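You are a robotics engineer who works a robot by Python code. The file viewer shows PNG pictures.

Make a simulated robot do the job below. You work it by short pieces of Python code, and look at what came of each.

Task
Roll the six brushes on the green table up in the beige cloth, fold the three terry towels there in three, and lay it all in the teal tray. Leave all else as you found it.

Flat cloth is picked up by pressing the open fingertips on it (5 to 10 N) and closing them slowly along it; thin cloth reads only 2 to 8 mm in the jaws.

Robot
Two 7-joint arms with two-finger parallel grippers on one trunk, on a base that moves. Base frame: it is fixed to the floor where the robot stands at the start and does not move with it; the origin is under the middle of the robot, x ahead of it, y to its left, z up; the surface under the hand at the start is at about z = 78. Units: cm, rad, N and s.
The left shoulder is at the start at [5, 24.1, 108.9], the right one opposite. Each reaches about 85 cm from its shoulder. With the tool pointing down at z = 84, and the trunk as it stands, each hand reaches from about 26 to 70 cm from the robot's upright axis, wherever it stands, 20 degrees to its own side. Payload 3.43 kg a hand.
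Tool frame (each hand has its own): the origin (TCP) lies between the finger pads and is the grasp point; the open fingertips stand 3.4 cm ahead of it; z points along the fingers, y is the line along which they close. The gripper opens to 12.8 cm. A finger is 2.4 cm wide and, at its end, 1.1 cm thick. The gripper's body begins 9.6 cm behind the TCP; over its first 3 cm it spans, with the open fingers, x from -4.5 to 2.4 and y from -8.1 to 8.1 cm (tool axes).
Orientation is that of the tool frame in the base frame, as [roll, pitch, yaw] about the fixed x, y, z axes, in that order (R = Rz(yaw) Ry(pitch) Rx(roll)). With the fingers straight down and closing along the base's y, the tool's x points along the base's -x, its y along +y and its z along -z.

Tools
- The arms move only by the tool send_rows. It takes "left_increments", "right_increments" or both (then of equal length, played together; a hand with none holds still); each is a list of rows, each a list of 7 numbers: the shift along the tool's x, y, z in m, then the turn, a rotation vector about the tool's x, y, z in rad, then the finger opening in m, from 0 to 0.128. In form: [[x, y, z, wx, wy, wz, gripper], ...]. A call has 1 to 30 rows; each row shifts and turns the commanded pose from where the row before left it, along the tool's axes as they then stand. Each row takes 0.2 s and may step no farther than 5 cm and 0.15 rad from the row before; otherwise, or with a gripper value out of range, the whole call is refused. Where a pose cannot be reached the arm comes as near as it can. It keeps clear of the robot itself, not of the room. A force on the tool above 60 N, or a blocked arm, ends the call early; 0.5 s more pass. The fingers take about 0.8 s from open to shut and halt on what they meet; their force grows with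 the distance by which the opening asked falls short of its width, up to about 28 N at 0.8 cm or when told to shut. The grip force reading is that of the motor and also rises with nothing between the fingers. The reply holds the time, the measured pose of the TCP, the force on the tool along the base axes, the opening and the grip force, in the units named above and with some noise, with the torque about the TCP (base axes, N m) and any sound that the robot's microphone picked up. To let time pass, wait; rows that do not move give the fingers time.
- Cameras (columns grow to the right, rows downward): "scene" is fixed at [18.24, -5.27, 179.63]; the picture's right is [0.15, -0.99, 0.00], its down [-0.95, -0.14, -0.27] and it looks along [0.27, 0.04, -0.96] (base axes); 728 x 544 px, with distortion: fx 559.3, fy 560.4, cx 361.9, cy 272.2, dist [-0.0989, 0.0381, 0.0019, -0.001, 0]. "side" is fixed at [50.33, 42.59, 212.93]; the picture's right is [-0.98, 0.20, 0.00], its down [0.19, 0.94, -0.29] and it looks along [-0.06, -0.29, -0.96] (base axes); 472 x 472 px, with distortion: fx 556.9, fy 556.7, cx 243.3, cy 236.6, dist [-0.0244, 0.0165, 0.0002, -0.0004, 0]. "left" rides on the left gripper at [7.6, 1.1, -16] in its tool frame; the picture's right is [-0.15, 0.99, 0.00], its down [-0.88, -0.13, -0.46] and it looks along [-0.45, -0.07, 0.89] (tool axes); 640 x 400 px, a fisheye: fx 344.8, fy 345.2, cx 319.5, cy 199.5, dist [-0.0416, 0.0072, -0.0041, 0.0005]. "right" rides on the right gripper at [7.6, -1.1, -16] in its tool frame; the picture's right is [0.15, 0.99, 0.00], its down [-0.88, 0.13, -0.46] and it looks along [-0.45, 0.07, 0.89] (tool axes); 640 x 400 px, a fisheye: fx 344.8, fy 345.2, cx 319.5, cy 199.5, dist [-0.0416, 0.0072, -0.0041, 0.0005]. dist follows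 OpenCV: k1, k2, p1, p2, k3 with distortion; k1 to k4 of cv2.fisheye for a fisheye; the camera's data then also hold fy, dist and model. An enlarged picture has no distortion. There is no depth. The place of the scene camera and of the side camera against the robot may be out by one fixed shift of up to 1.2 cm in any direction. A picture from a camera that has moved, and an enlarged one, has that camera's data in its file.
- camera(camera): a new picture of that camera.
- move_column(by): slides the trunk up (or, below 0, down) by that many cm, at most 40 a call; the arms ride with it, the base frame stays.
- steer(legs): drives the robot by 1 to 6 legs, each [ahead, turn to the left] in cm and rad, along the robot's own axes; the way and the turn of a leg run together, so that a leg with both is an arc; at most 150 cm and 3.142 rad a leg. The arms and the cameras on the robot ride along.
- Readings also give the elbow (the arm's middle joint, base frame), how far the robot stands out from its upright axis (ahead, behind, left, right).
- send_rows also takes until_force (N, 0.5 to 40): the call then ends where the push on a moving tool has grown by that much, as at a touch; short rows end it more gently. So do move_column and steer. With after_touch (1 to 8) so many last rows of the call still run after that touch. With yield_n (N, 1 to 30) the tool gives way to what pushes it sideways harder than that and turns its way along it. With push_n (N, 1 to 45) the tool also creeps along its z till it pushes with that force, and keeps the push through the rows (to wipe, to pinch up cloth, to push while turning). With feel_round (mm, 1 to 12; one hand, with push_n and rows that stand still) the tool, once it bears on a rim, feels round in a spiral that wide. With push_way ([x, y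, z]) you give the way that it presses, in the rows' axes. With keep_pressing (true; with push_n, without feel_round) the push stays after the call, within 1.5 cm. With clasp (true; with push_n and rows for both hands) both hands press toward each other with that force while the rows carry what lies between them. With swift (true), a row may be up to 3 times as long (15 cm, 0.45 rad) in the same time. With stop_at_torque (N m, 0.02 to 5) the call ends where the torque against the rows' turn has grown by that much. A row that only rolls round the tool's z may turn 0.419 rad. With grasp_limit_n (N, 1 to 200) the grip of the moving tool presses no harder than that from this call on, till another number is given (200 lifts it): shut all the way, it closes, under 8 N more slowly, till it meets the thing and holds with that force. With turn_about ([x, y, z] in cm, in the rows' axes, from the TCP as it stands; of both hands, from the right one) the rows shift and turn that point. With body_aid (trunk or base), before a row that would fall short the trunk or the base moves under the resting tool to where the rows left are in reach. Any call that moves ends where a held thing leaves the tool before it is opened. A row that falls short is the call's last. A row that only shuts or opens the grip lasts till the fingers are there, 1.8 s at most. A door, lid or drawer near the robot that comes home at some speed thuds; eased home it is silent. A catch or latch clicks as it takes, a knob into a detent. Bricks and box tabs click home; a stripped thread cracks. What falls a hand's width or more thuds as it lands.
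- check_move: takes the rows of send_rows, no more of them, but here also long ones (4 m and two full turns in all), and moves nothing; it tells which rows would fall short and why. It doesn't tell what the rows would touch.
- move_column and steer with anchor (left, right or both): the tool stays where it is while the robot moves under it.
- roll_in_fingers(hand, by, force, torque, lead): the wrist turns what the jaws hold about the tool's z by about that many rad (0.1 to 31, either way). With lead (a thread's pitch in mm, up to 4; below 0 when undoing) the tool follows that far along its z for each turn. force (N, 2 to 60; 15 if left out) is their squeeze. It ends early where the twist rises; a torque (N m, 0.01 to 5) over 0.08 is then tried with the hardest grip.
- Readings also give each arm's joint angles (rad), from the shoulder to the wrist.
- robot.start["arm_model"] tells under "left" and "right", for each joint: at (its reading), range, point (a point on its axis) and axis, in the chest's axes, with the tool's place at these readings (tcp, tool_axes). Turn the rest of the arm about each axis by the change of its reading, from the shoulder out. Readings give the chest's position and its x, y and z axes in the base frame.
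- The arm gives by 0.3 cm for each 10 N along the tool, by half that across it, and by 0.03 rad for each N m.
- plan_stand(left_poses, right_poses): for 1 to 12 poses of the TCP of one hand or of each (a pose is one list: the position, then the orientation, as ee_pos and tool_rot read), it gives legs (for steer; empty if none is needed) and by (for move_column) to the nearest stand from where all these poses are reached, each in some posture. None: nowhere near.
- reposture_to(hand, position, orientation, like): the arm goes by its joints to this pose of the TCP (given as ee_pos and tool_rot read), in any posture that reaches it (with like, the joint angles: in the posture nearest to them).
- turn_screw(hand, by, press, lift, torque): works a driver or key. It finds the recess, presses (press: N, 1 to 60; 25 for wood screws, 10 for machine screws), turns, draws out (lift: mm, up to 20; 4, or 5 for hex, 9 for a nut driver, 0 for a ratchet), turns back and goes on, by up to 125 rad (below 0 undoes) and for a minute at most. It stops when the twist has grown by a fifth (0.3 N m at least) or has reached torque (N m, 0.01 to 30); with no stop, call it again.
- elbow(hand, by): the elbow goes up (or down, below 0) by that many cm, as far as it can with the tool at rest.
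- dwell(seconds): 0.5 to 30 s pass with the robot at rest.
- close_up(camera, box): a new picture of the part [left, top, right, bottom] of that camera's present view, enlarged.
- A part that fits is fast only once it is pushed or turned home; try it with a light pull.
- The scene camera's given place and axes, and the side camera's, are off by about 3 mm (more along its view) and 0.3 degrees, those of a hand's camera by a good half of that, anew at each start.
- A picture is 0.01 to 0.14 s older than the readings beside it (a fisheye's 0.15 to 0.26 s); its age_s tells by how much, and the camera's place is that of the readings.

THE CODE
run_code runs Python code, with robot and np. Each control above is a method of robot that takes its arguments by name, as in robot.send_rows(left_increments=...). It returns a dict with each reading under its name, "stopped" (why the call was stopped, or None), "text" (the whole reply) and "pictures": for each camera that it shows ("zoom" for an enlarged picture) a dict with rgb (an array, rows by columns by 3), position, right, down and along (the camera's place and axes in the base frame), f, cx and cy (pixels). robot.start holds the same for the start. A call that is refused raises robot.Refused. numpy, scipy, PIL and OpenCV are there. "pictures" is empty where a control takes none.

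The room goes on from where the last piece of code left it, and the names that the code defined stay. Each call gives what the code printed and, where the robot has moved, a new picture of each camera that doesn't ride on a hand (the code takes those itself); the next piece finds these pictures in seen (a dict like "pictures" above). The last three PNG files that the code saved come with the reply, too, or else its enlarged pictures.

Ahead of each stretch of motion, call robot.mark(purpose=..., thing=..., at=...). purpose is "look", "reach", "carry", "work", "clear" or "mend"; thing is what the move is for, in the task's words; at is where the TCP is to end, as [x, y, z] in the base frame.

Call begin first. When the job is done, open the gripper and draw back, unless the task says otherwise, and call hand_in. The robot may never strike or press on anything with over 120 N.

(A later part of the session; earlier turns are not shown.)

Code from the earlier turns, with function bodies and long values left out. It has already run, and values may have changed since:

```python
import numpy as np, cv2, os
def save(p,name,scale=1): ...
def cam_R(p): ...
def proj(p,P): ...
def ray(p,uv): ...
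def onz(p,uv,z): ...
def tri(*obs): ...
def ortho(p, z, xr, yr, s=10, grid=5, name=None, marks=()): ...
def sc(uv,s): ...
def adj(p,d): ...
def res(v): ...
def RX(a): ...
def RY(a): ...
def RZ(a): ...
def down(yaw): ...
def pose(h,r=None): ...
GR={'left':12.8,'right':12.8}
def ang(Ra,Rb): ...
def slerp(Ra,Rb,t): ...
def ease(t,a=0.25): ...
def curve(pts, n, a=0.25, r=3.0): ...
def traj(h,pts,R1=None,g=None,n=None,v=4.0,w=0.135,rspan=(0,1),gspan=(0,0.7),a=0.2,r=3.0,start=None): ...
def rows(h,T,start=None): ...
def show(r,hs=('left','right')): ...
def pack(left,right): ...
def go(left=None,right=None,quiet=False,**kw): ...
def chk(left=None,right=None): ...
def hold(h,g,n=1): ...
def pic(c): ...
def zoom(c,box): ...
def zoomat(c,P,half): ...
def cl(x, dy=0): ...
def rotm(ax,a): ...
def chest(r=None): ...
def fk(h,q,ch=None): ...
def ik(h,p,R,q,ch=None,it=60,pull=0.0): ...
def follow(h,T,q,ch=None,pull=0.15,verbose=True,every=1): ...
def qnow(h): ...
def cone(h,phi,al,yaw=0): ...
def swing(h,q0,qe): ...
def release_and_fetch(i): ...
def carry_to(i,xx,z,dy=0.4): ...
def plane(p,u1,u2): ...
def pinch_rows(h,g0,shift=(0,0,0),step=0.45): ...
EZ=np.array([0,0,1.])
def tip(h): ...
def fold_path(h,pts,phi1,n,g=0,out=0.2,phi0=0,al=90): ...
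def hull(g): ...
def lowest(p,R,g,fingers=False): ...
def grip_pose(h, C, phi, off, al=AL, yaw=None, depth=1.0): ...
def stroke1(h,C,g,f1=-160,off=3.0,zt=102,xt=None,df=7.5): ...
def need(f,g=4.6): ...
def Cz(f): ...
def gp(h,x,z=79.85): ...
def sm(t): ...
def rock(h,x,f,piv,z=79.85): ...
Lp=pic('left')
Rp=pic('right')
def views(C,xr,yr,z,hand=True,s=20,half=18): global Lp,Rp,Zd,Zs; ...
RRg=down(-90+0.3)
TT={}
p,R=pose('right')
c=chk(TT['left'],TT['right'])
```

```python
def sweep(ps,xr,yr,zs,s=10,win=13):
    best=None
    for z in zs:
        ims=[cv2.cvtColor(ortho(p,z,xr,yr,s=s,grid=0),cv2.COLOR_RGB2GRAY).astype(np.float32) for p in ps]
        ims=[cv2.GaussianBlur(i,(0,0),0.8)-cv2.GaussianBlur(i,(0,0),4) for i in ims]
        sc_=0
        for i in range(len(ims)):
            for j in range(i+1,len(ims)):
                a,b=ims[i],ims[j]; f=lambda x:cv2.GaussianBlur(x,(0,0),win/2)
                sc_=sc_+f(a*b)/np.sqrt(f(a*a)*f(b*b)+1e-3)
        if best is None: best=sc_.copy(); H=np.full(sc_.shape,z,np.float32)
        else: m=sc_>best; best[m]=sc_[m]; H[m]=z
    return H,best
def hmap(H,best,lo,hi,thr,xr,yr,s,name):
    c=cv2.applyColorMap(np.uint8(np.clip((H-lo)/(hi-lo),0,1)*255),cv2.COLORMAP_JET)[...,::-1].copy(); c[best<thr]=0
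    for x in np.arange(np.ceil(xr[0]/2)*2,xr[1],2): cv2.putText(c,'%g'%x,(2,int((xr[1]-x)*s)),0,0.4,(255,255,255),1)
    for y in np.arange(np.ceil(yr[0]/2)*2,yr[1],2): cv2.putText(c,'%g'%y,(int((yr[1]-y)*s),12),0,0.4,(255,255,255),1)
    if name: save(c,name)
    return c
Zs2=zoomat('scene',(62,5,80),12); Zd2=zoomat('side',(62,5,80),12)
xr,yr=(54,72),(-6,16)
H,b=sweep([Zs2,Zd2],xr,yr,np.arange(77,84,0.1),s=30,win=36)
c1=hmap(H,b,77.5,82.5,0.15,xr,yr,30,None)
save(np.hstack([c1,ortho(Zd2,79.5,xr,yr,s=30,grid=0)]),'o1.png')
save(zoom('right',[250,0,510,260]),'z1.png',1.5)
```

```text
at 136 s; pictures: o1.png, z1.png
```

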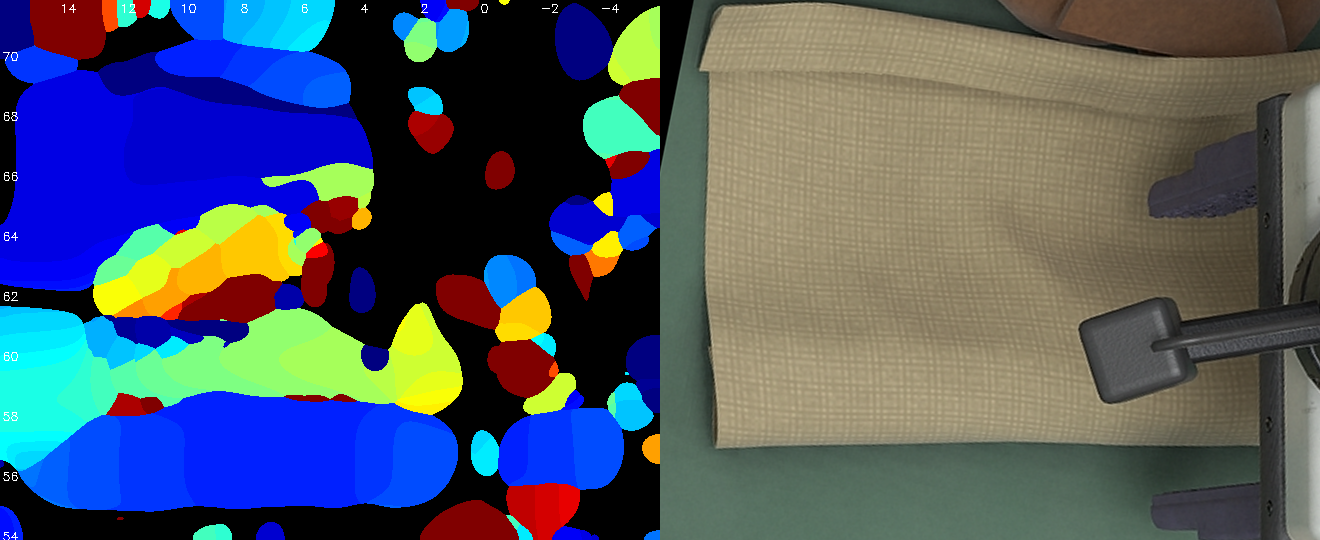

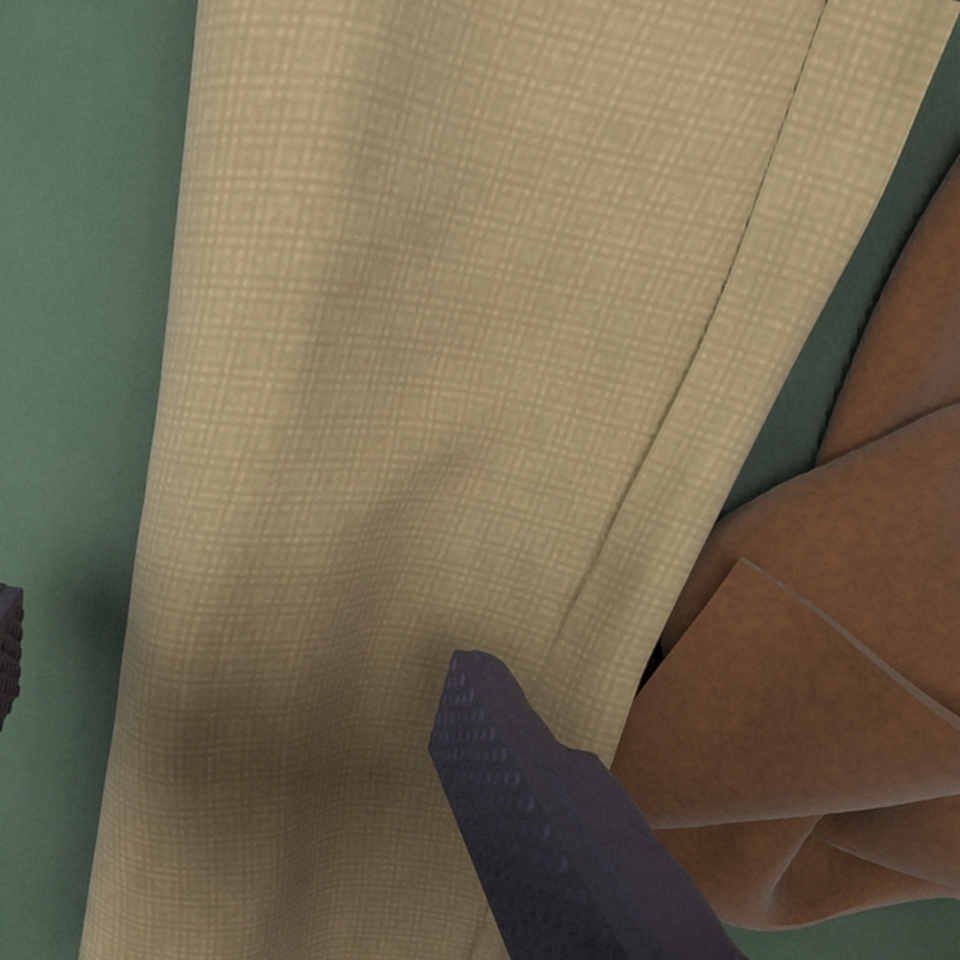

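```python
r=go(right=traj('right',[(59.7,-0.5,81.62)],RRg,8.8,n=7),grasp_limit_n=9)
T=[(np.array([59.7-0.7*t,-0.5,81.62]),RRg,8.8-5.8*t) for t in np.linspace(0,1,11)[1:]]
T+=[(T[-1][0],RRg,0)]*3
r=go(right=T)
Rp=pic('right'); save(Rp,'r.png',2); save(zoomat('scene',(61,0,80),16),'z1.png',1.5); save(zoomat('side',(61,0,80),16),'z2.png',2)
```

```text
t 137.6 stopped None
  right [59.65, -0.46, 81.66] [-3.136, 0.003, 1.571] F [-1.8, 0.6, 0.7] w 8.82 gf 0.1 q [1.827, 0.042, -2.117, 1.255, -1.126, 1.175, -0.524] elb [44.2, -23.7, 116.2]
  NOTE ["right joints allow a turn about the tool's z of: [3.665, -2.443]"]
t 142.3 stopped None
  right [59.04, -0.57, 81.65] [3.14, 0.002, 1.578] F [0.4, 1.1, 1.3] w 4.79 gf 7.2 q [1.84, 0.056, -2.121, 1.3, -1.138, 1.157, -0.503] elb [44.2, -24.1, 116.5]
  NOTE ["right joints allow a turn about the tool's z of: [3.665, -2.443]"]
at 144 s; pictures: scene, side, r.png, z1.png, z2.png
```

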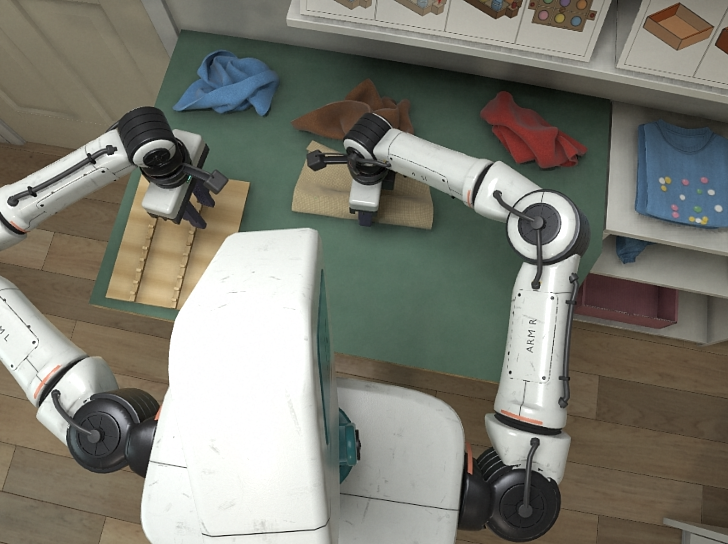

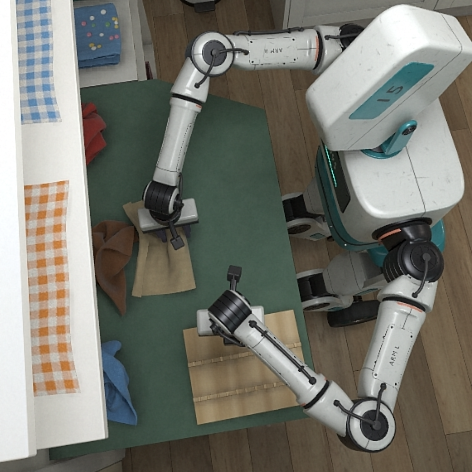

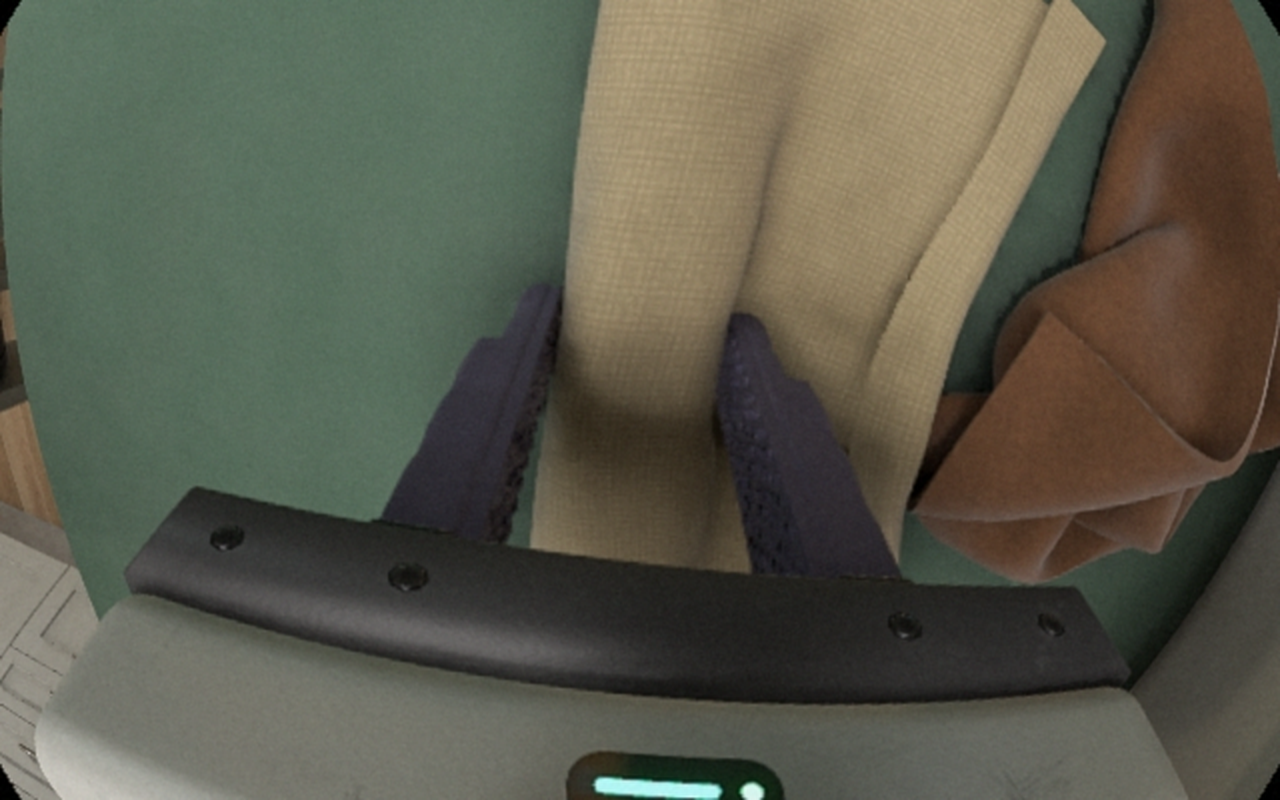

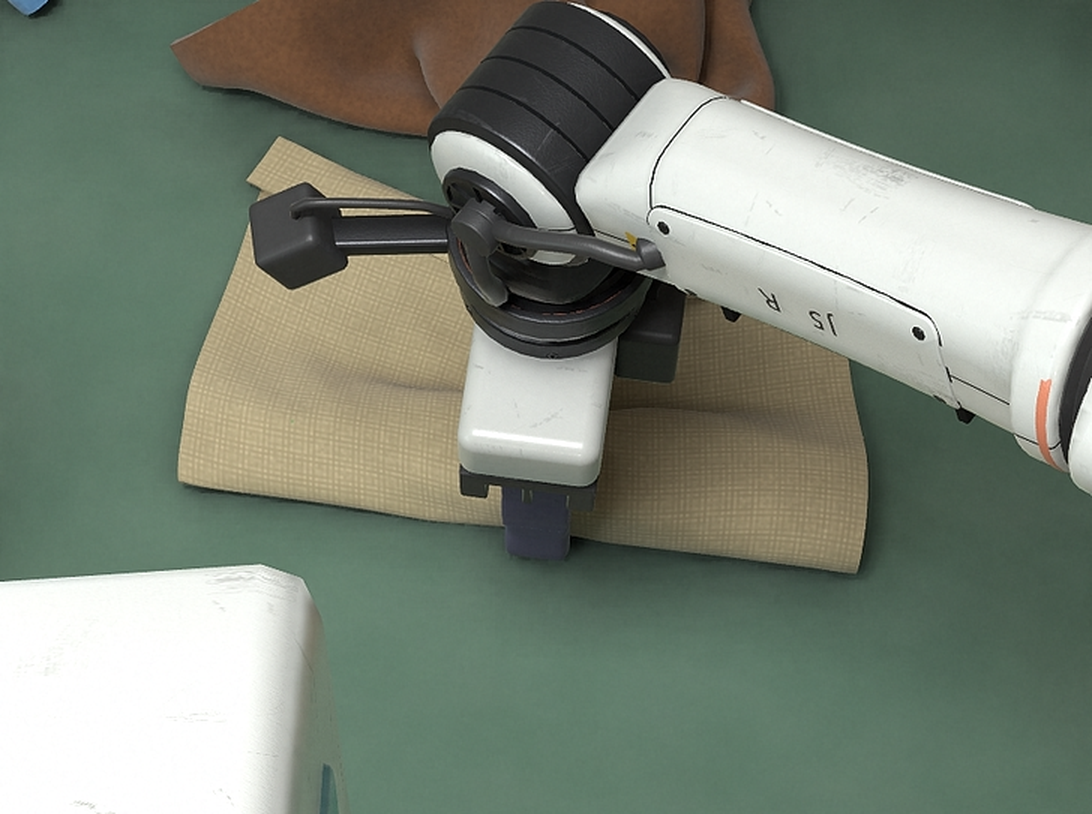

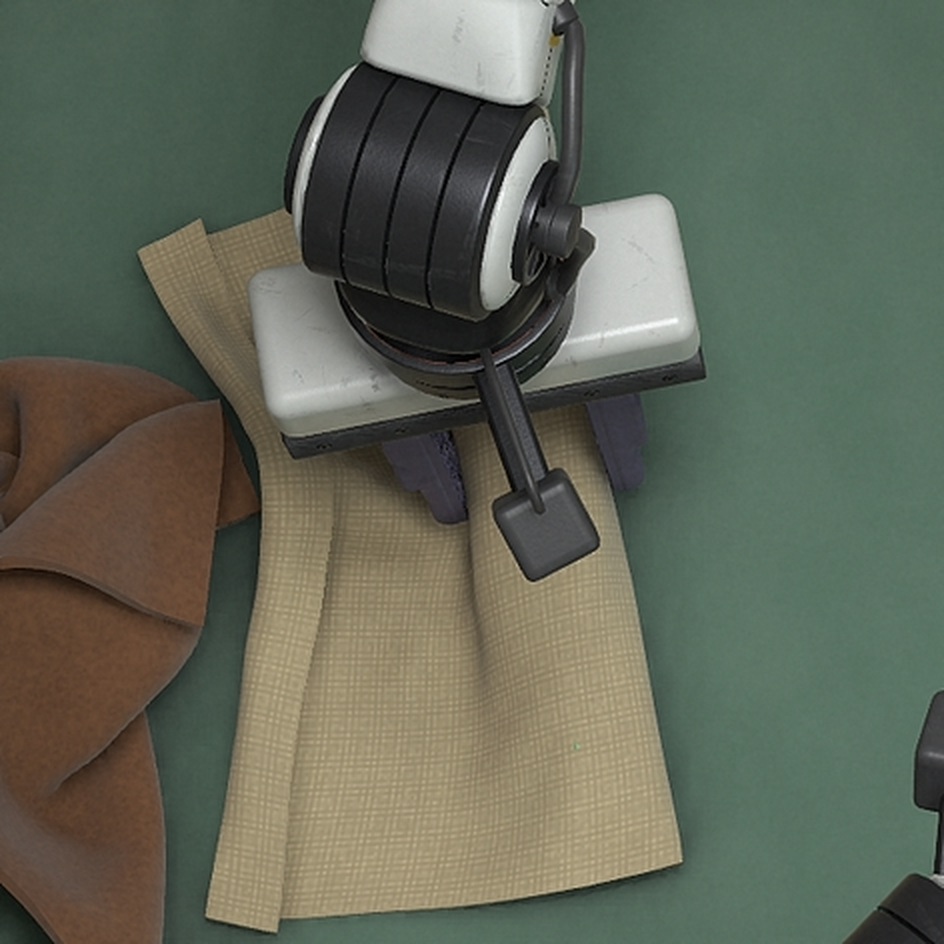

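```python
robot.mark(purpose='work',thing='beige cloth with the brushes',at=[56,-0.5,84.8])
r=go(right=traj('right',[(58.6,-0.5,83.2),(56,-0.5,84.8)],RRg,0,n=8))
Rp=pic('right'); save(Rp,'r.png',2); save(zoomat('scene',(59,0,80),17),'z1.png',1.5); save(zoomat('side',(59,0,80),17),'z2.png',2)
```

```text
t 146.8 stopped None
  right [56.02, -0.45, 84.8] [3.14, 0.002, 1.58] F [0.4, 2.5, -1.3] w 4.79 gf 8.2 q [1.93, 0.098, -2.089, 1.454, -1.126, 1.173, -0.41] elb [43.3, -25.4, 119.3]
  NOTE ["right joints allow a turn about the tool's z of: [3.665, -2.618]"]
at 147 s; pictures: scene, side, r.png, z1.png, z2.png
```

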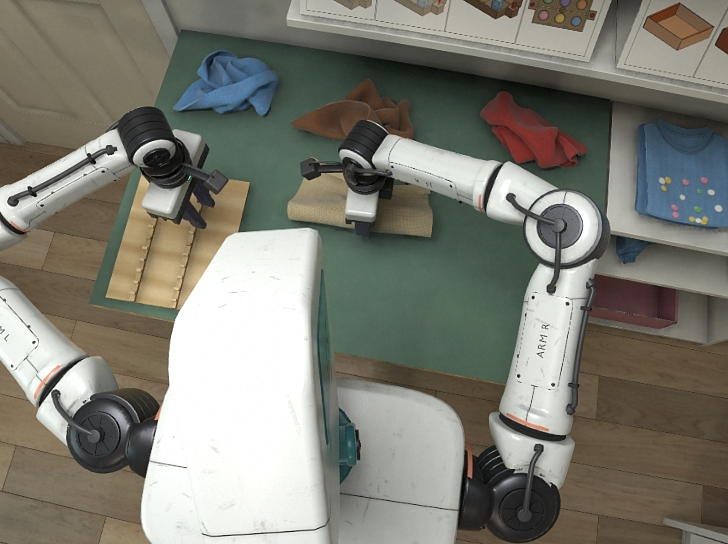

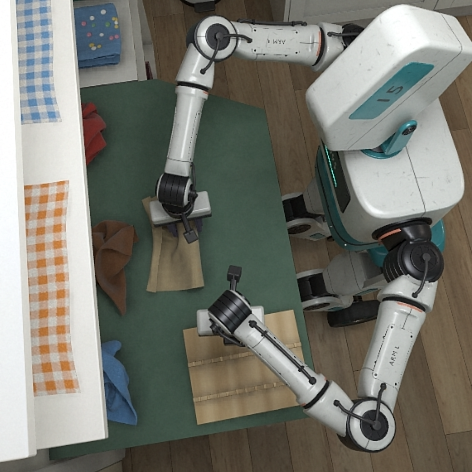

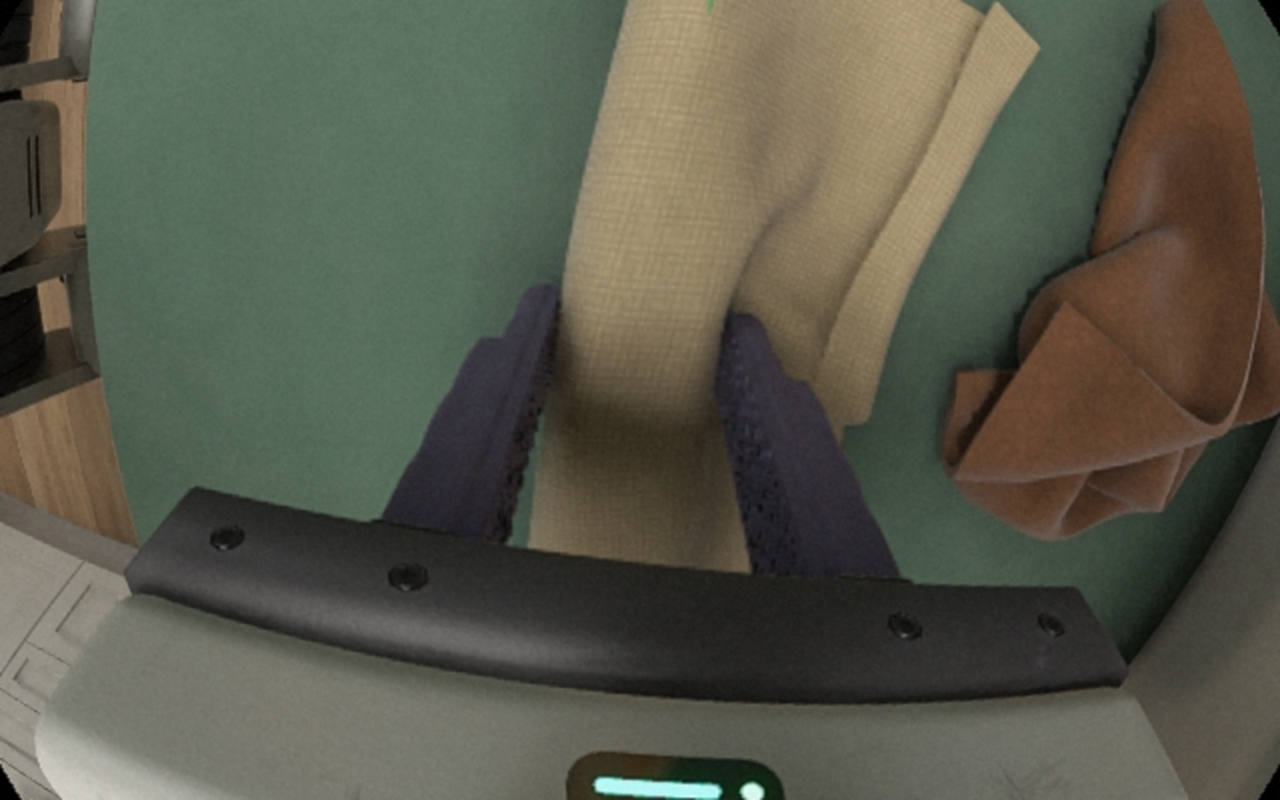

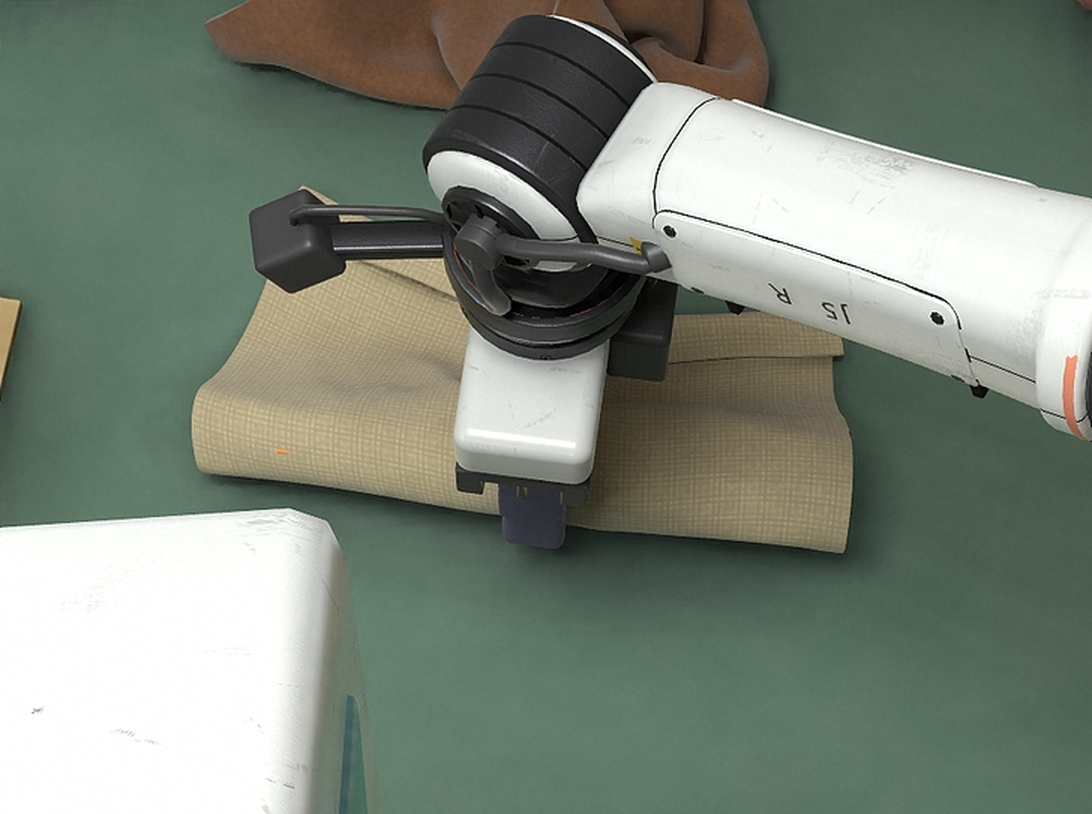

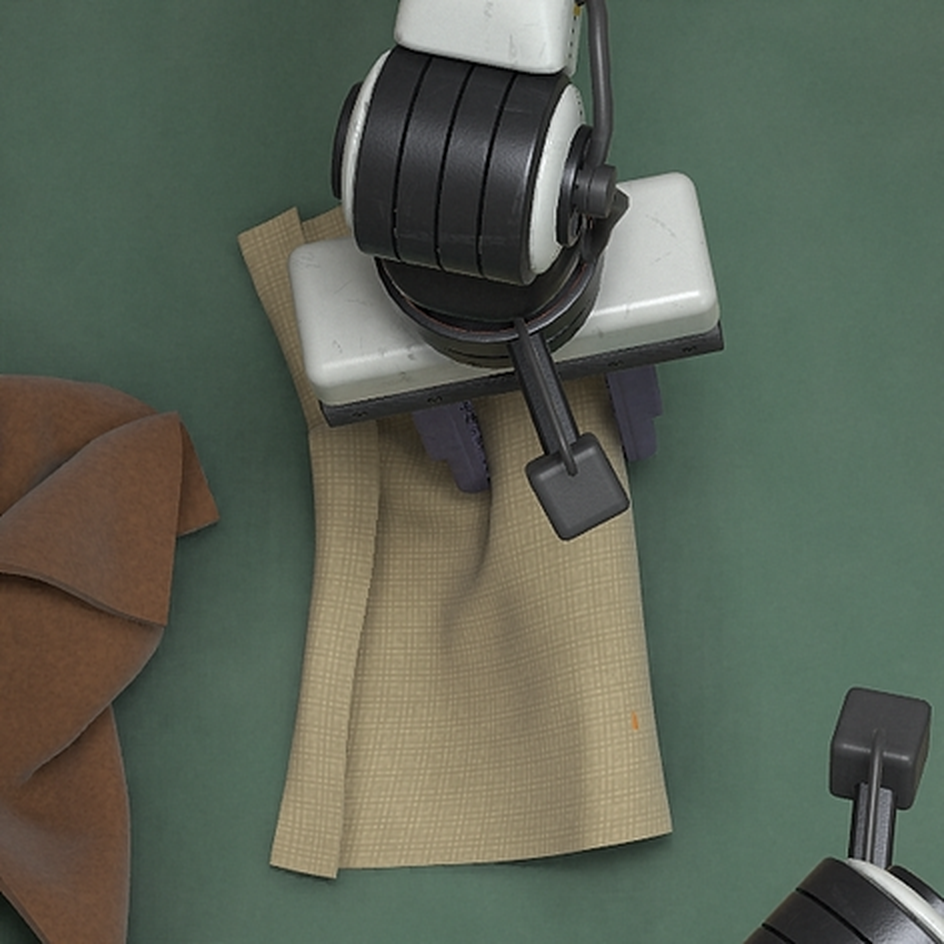

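```python
robot.mark(purpose='work',thing='beige cloth with the brushes',at=[48,-0.5,94.5])
r=go(right=traj('right',[(48,-0.5,94.5)],RRg,0,n=12,a=0.35))
Lp=pic('left'); Rp=pic('right'); save(np.hstack([Lp['rgb'],Rp['rgb']]),'lr.png',1.2); save(zoomat('scene',(50,0,86),17),'z1.png',1.5); save(zoomat('side',(50,0,86),17),'z2.png',2)
```

```text
t 148.7 stopped stopped in row 7 (right hand): the held thing left the tool; the commanded pose is now the measured one
  right [51.68, -0.53, 89.98] [3.14, -0.007, 1.569] F [-1.3, 0.5, 1.0] w 3.88 gf 0.0 q [2.077, 0.157, -2.042, 1.641, -1.061, 1.192, -0.305] elb [41.4, -27.2, 123.5]
  NOTE ["right joints allow a turn about the tool's z of: [3.665, -2.793]", 'heard: thud', 'stopped in row 7 (right hand): the held thing left the tool; the commanded pose is now the measured one']
at 151 s; pictures: scene, side, lr.png, z1.png, z2.png
```

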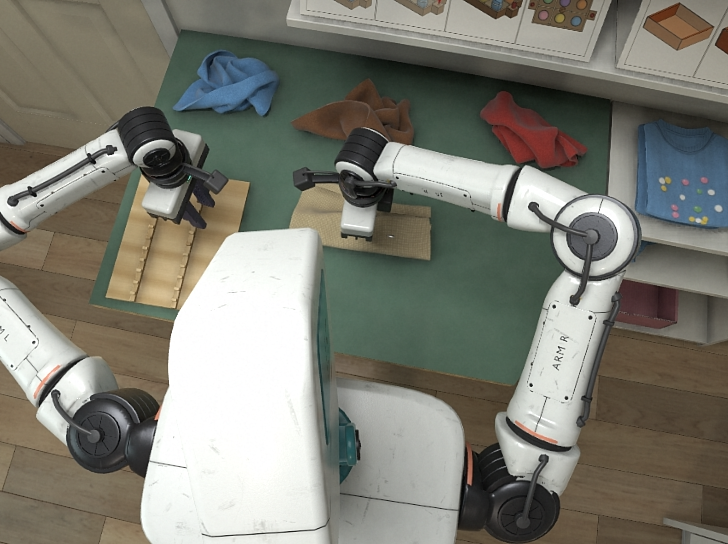

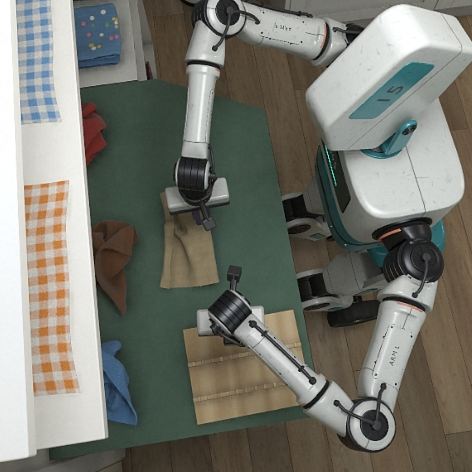

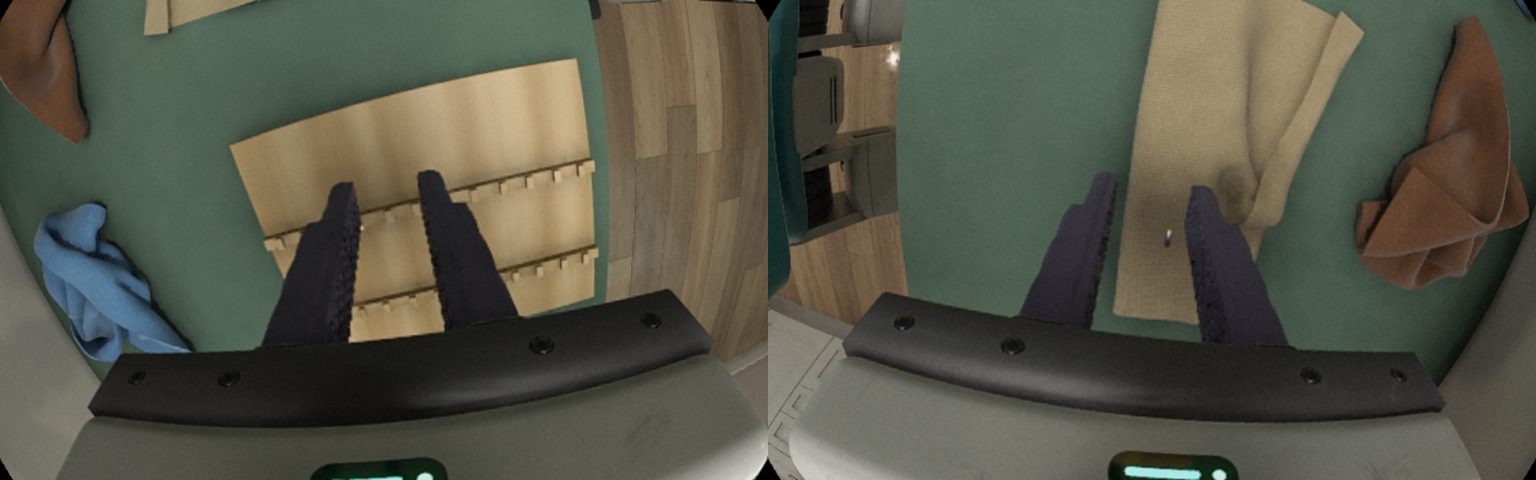

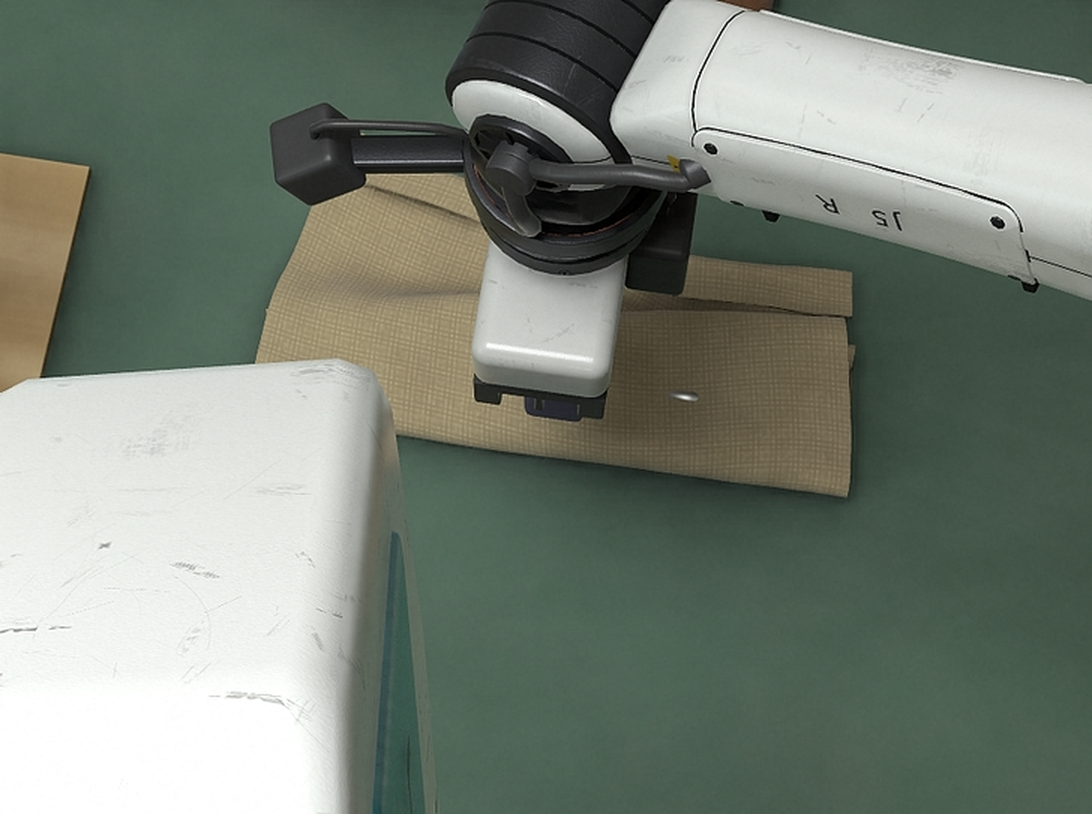

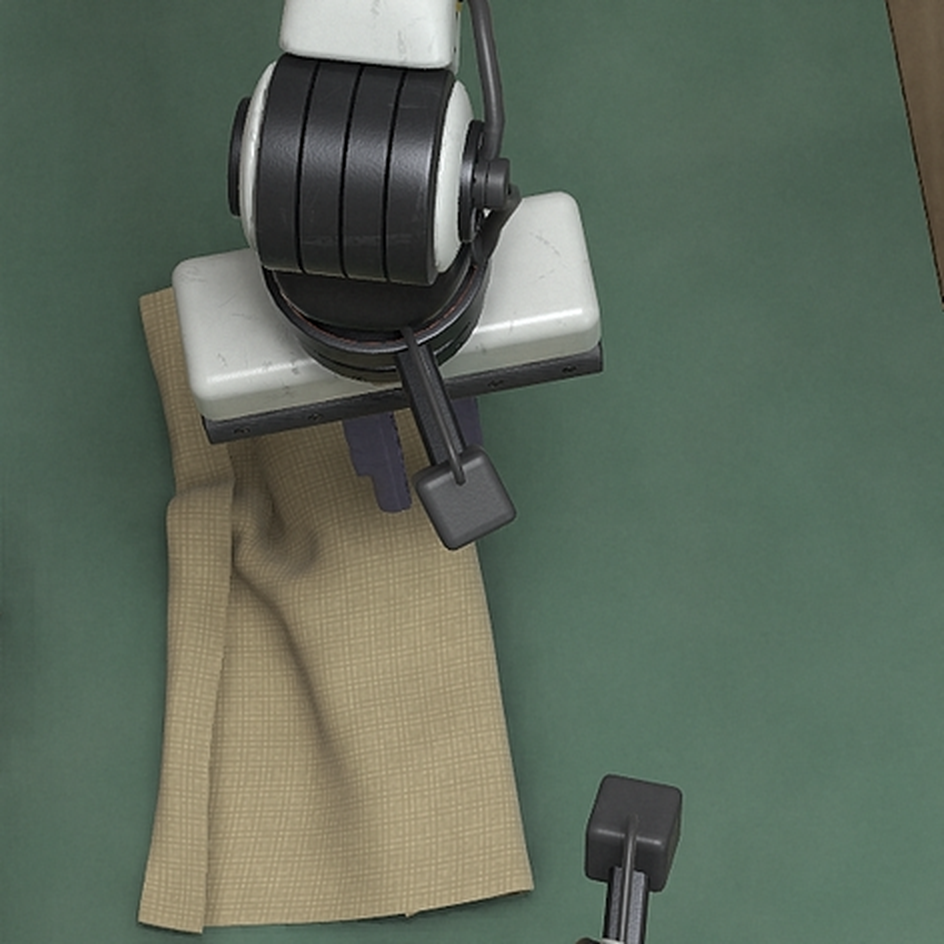

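```python
views((56,0,80),(44,68),(-16,18),78.8)
```

```text
at 151 s; pictures: o1.png
```

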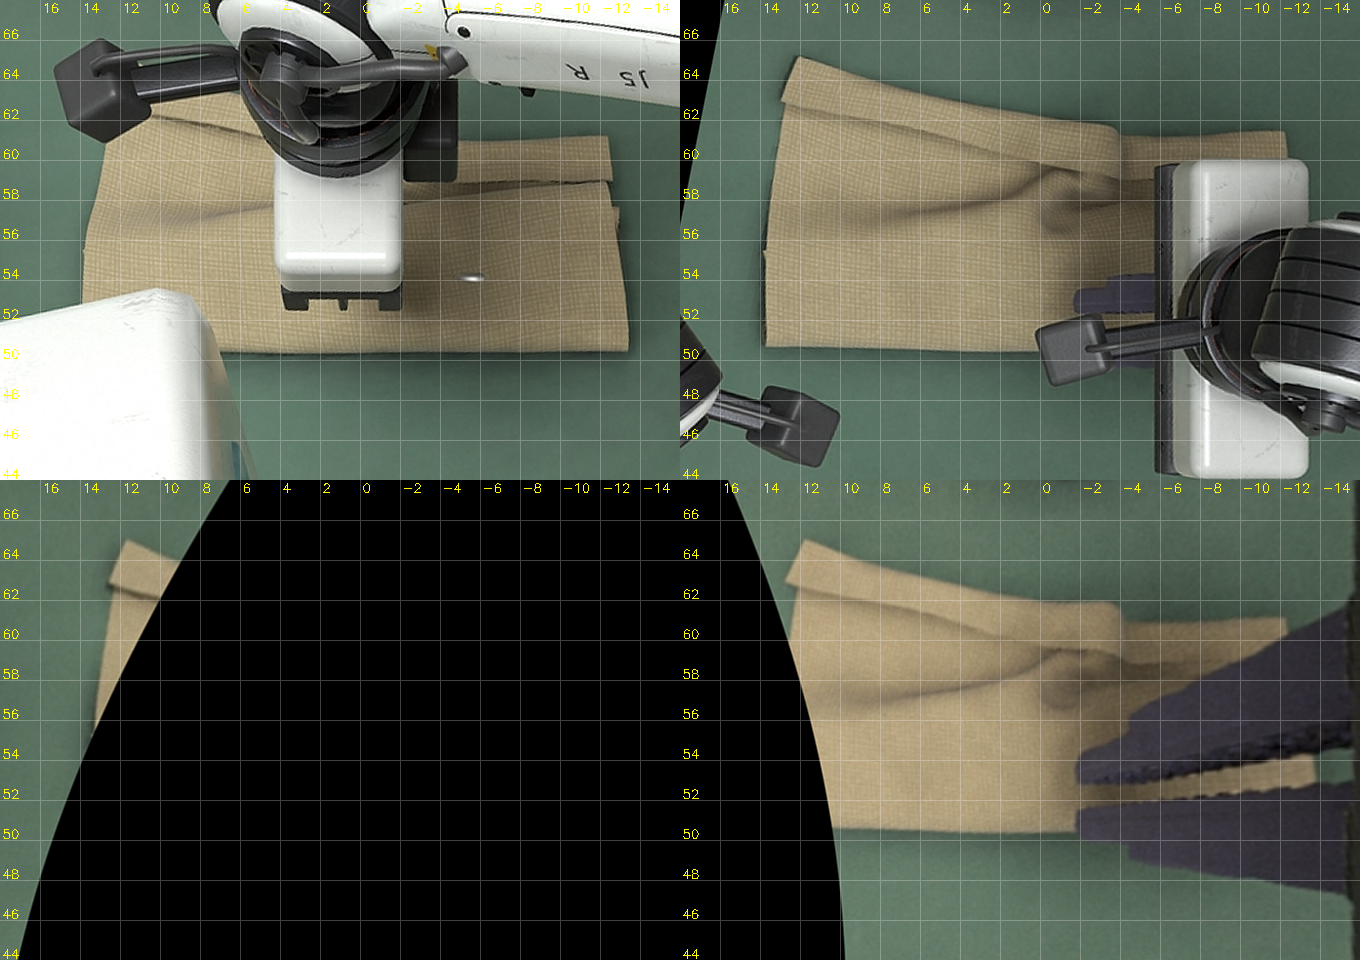

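```python
robot.mark(purpose='mend',thing='beige cloth',at=[64.3,11.0,81.7])
RL1=down(90-13); RR1=down(-90+1)
TL=traj('left',[(62,15,89),(64.3,11.0,87),(64.3,11.0,82.0)],RL1,2.7,r=3,n=14,rspan=(0,0.7))
GR['right']=0.6
TR=traj('right',[(60.9,-10.8,88),(60.9,-10.8,82.2)],RR1,2.7,r=3,n=12,gspan=(0,0.4))
print(np.round([a[0][1]-b[0][1] for a,b in zip(TL,TR)],1))
c=chk(TL,TR)
if c['text'].startswith('every'):
    r=go(TL,TR,quiet=True,grasp_limit_n=200)
    r=go(hold('left',2.7,4),hold('right',2.7,4),push_n=7)
    Lp=pic('left'); Rp=pic('right'); save(np.hstack([Lp['rgb'],Rp['rgb']]),'lr.png',1.2)
```

```text
[27.5 27.5 27.4 27.2 27.  26.8 26.6 26.2 25.  23.2 22.  21.8]
every row is in reach
t 155.2 stopped None
  left [64.29, 10.95, 81.63] [3.138, 0.002, -1.801] F [1.4, 0.1, 6.9] w 2.73 gf 0.2 q [1.52, 0.342, -1.627, 1.218, 1.553, -1.491, 2.22] elb [43.8, 32.6, 107.7]
  right [60.87, -10.84, 81.6] [3.14, -0.002, 1.588] F [-0.8, 1.2, 2.8] w 2.69 gf 0.0 q [1.864, 0.309, -2.166, 1.415, -1.183, 1.141, -0.653] elb [43.0, -32.0, 116.9]
  NOTE ["left joints allow a turn about the tool's z of: [5.236, -0.698]", "right joints allow a turn about the tool's z of: [3.84, -2.269]"]
at 155 s; pictures: scene, side, lr.png
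```

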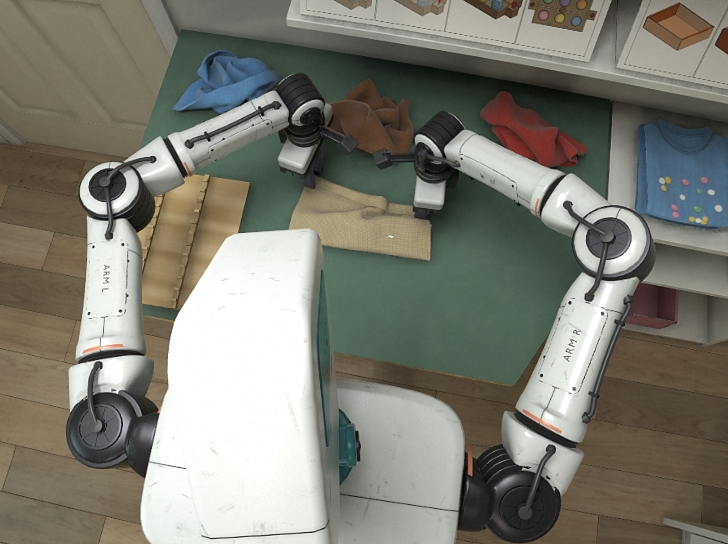

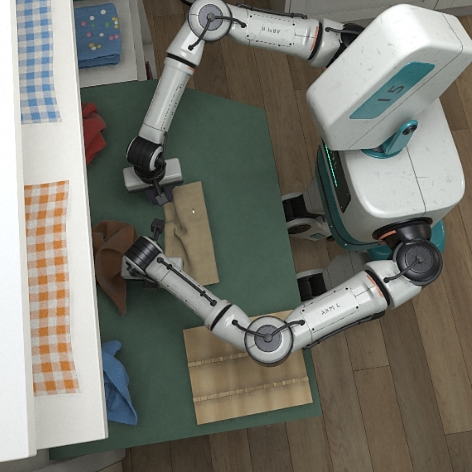

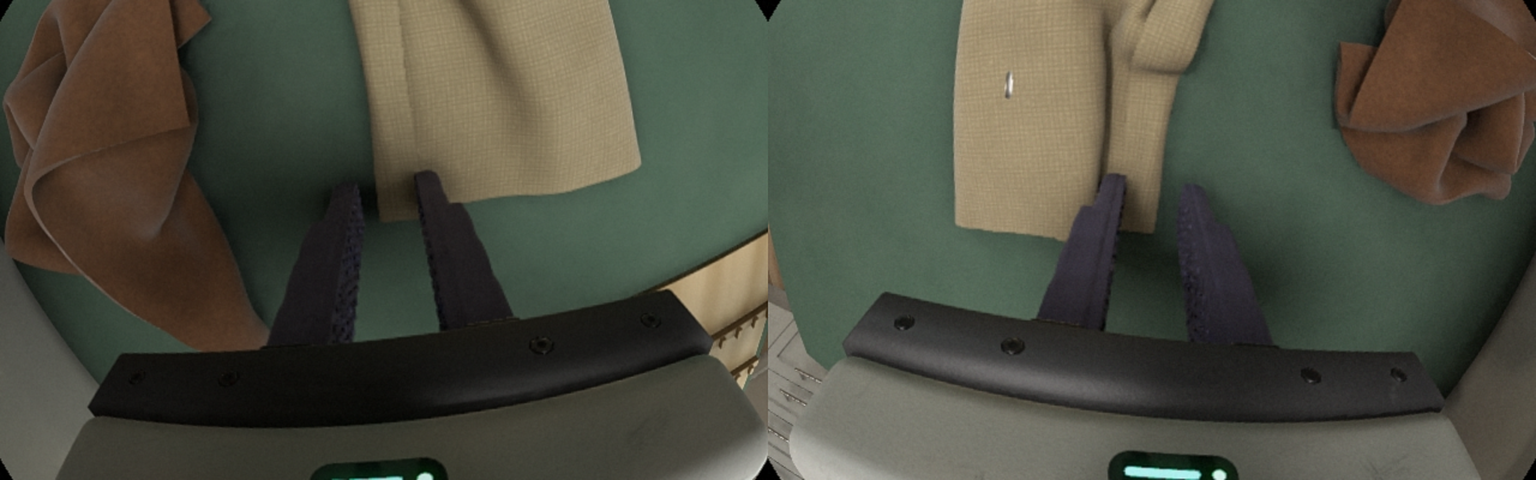

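```python
r=go(pinch_rows('left',2.7,(0.3,0,0)),pinch_rows('right',2.7,(0.3,0,0)),push_n=7)
if all(0.15<r[h+'_gripper_width']<1.6 for h in('left','right')):
    TT={}
    for h,R1,yy in(('left',down(88),12.5),('right',down(-90),-11.4)):
        t0=tip(h); p0,R0=pose(h)
        P,u,_=curve([t0,t0+[-1,0,5],(57,(t0[1]+yy)/2,89.5),(49.5,yy,92.3)],15,0.25,4); TT[h]=[(q+EZ*3.4,slerp(R0,R1,t),0) for q,t in zip(P,u)]
    c=chk(TT['left'],TT['right'])
    if c['text'].startswith('every'):
        robot.mark(purpose='mend',thing='beige cloth',at=list(map(float,TT['left'][-1][0])))
        r=go(TT['left'],TT['right'])
views((54,0,80),(44,68),(-16,18),79.2); save(np.hstack([Lp['rgb'],Rp['rgb']]),'lr.png',1.2)
save(np.hstack([zoom('left',[180,0,390,210])['rgb'],zoom('right',[270,0,480,210])['rgb']]),'z3.png',1.1)
```

```text
t 156.9 stopped None
  left [64.48, 10.93, 81.63] [-3.142, -0.003, -1.801] F [-1.1, 0.6, 7.8] w 0.7 gf 10.9 q [1.518, 0.339, -1.623, 1.204, 1.553, -1.487, 2.208] elb [43.8, 32.5, 107.7]
  right [61.09, -10.75, 81.56] [-3.138, 0.002, 1.588] F [-4.3, 2.0, 6.6] w 0.21 gf 27.9 q [1.855, 0.298, -2.162, 1.391, -1.176, 1.152, -0.667] elb [43.2, -31.7, 116.7]
  NOTE ["left joints allow a turn about the tool's z of: [5.061, -0.698]", "right joints allow a turn about the tool's z of: [3.84, -2.269]"]
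every row is in reach
t 160.3 stopped None
  left [49.58, 12.44, 95.21] [3.14, 0.002, -1.604] F [2.0, 0.8, -0.7] w 0.66 gf 9.7 q [1.742, 0.618, -1.466, 1.901, 1.772, -1.719, 2.843] elb [40.0, 40.5, 114.1]
  right [49.57, -11.47, 95.3] [3.138, -0.002, 1.571] F [0.0, 0.7, 1.1] w 0.21 gf 28.1 q [2.231, 0.513, -2.047, 1.894, -1.058, 1.306, -0.398] elb [36.5, -37.8, 125.7]
  NOTE ["left joints allow a turn about the tool's z of: [5.76, -0.175]", "right joints allow a turn about the tool's z of: [3.665, -2.618]"]
at 161 s; pictures: scene, side, o1.png, lr.png, z3.png
```

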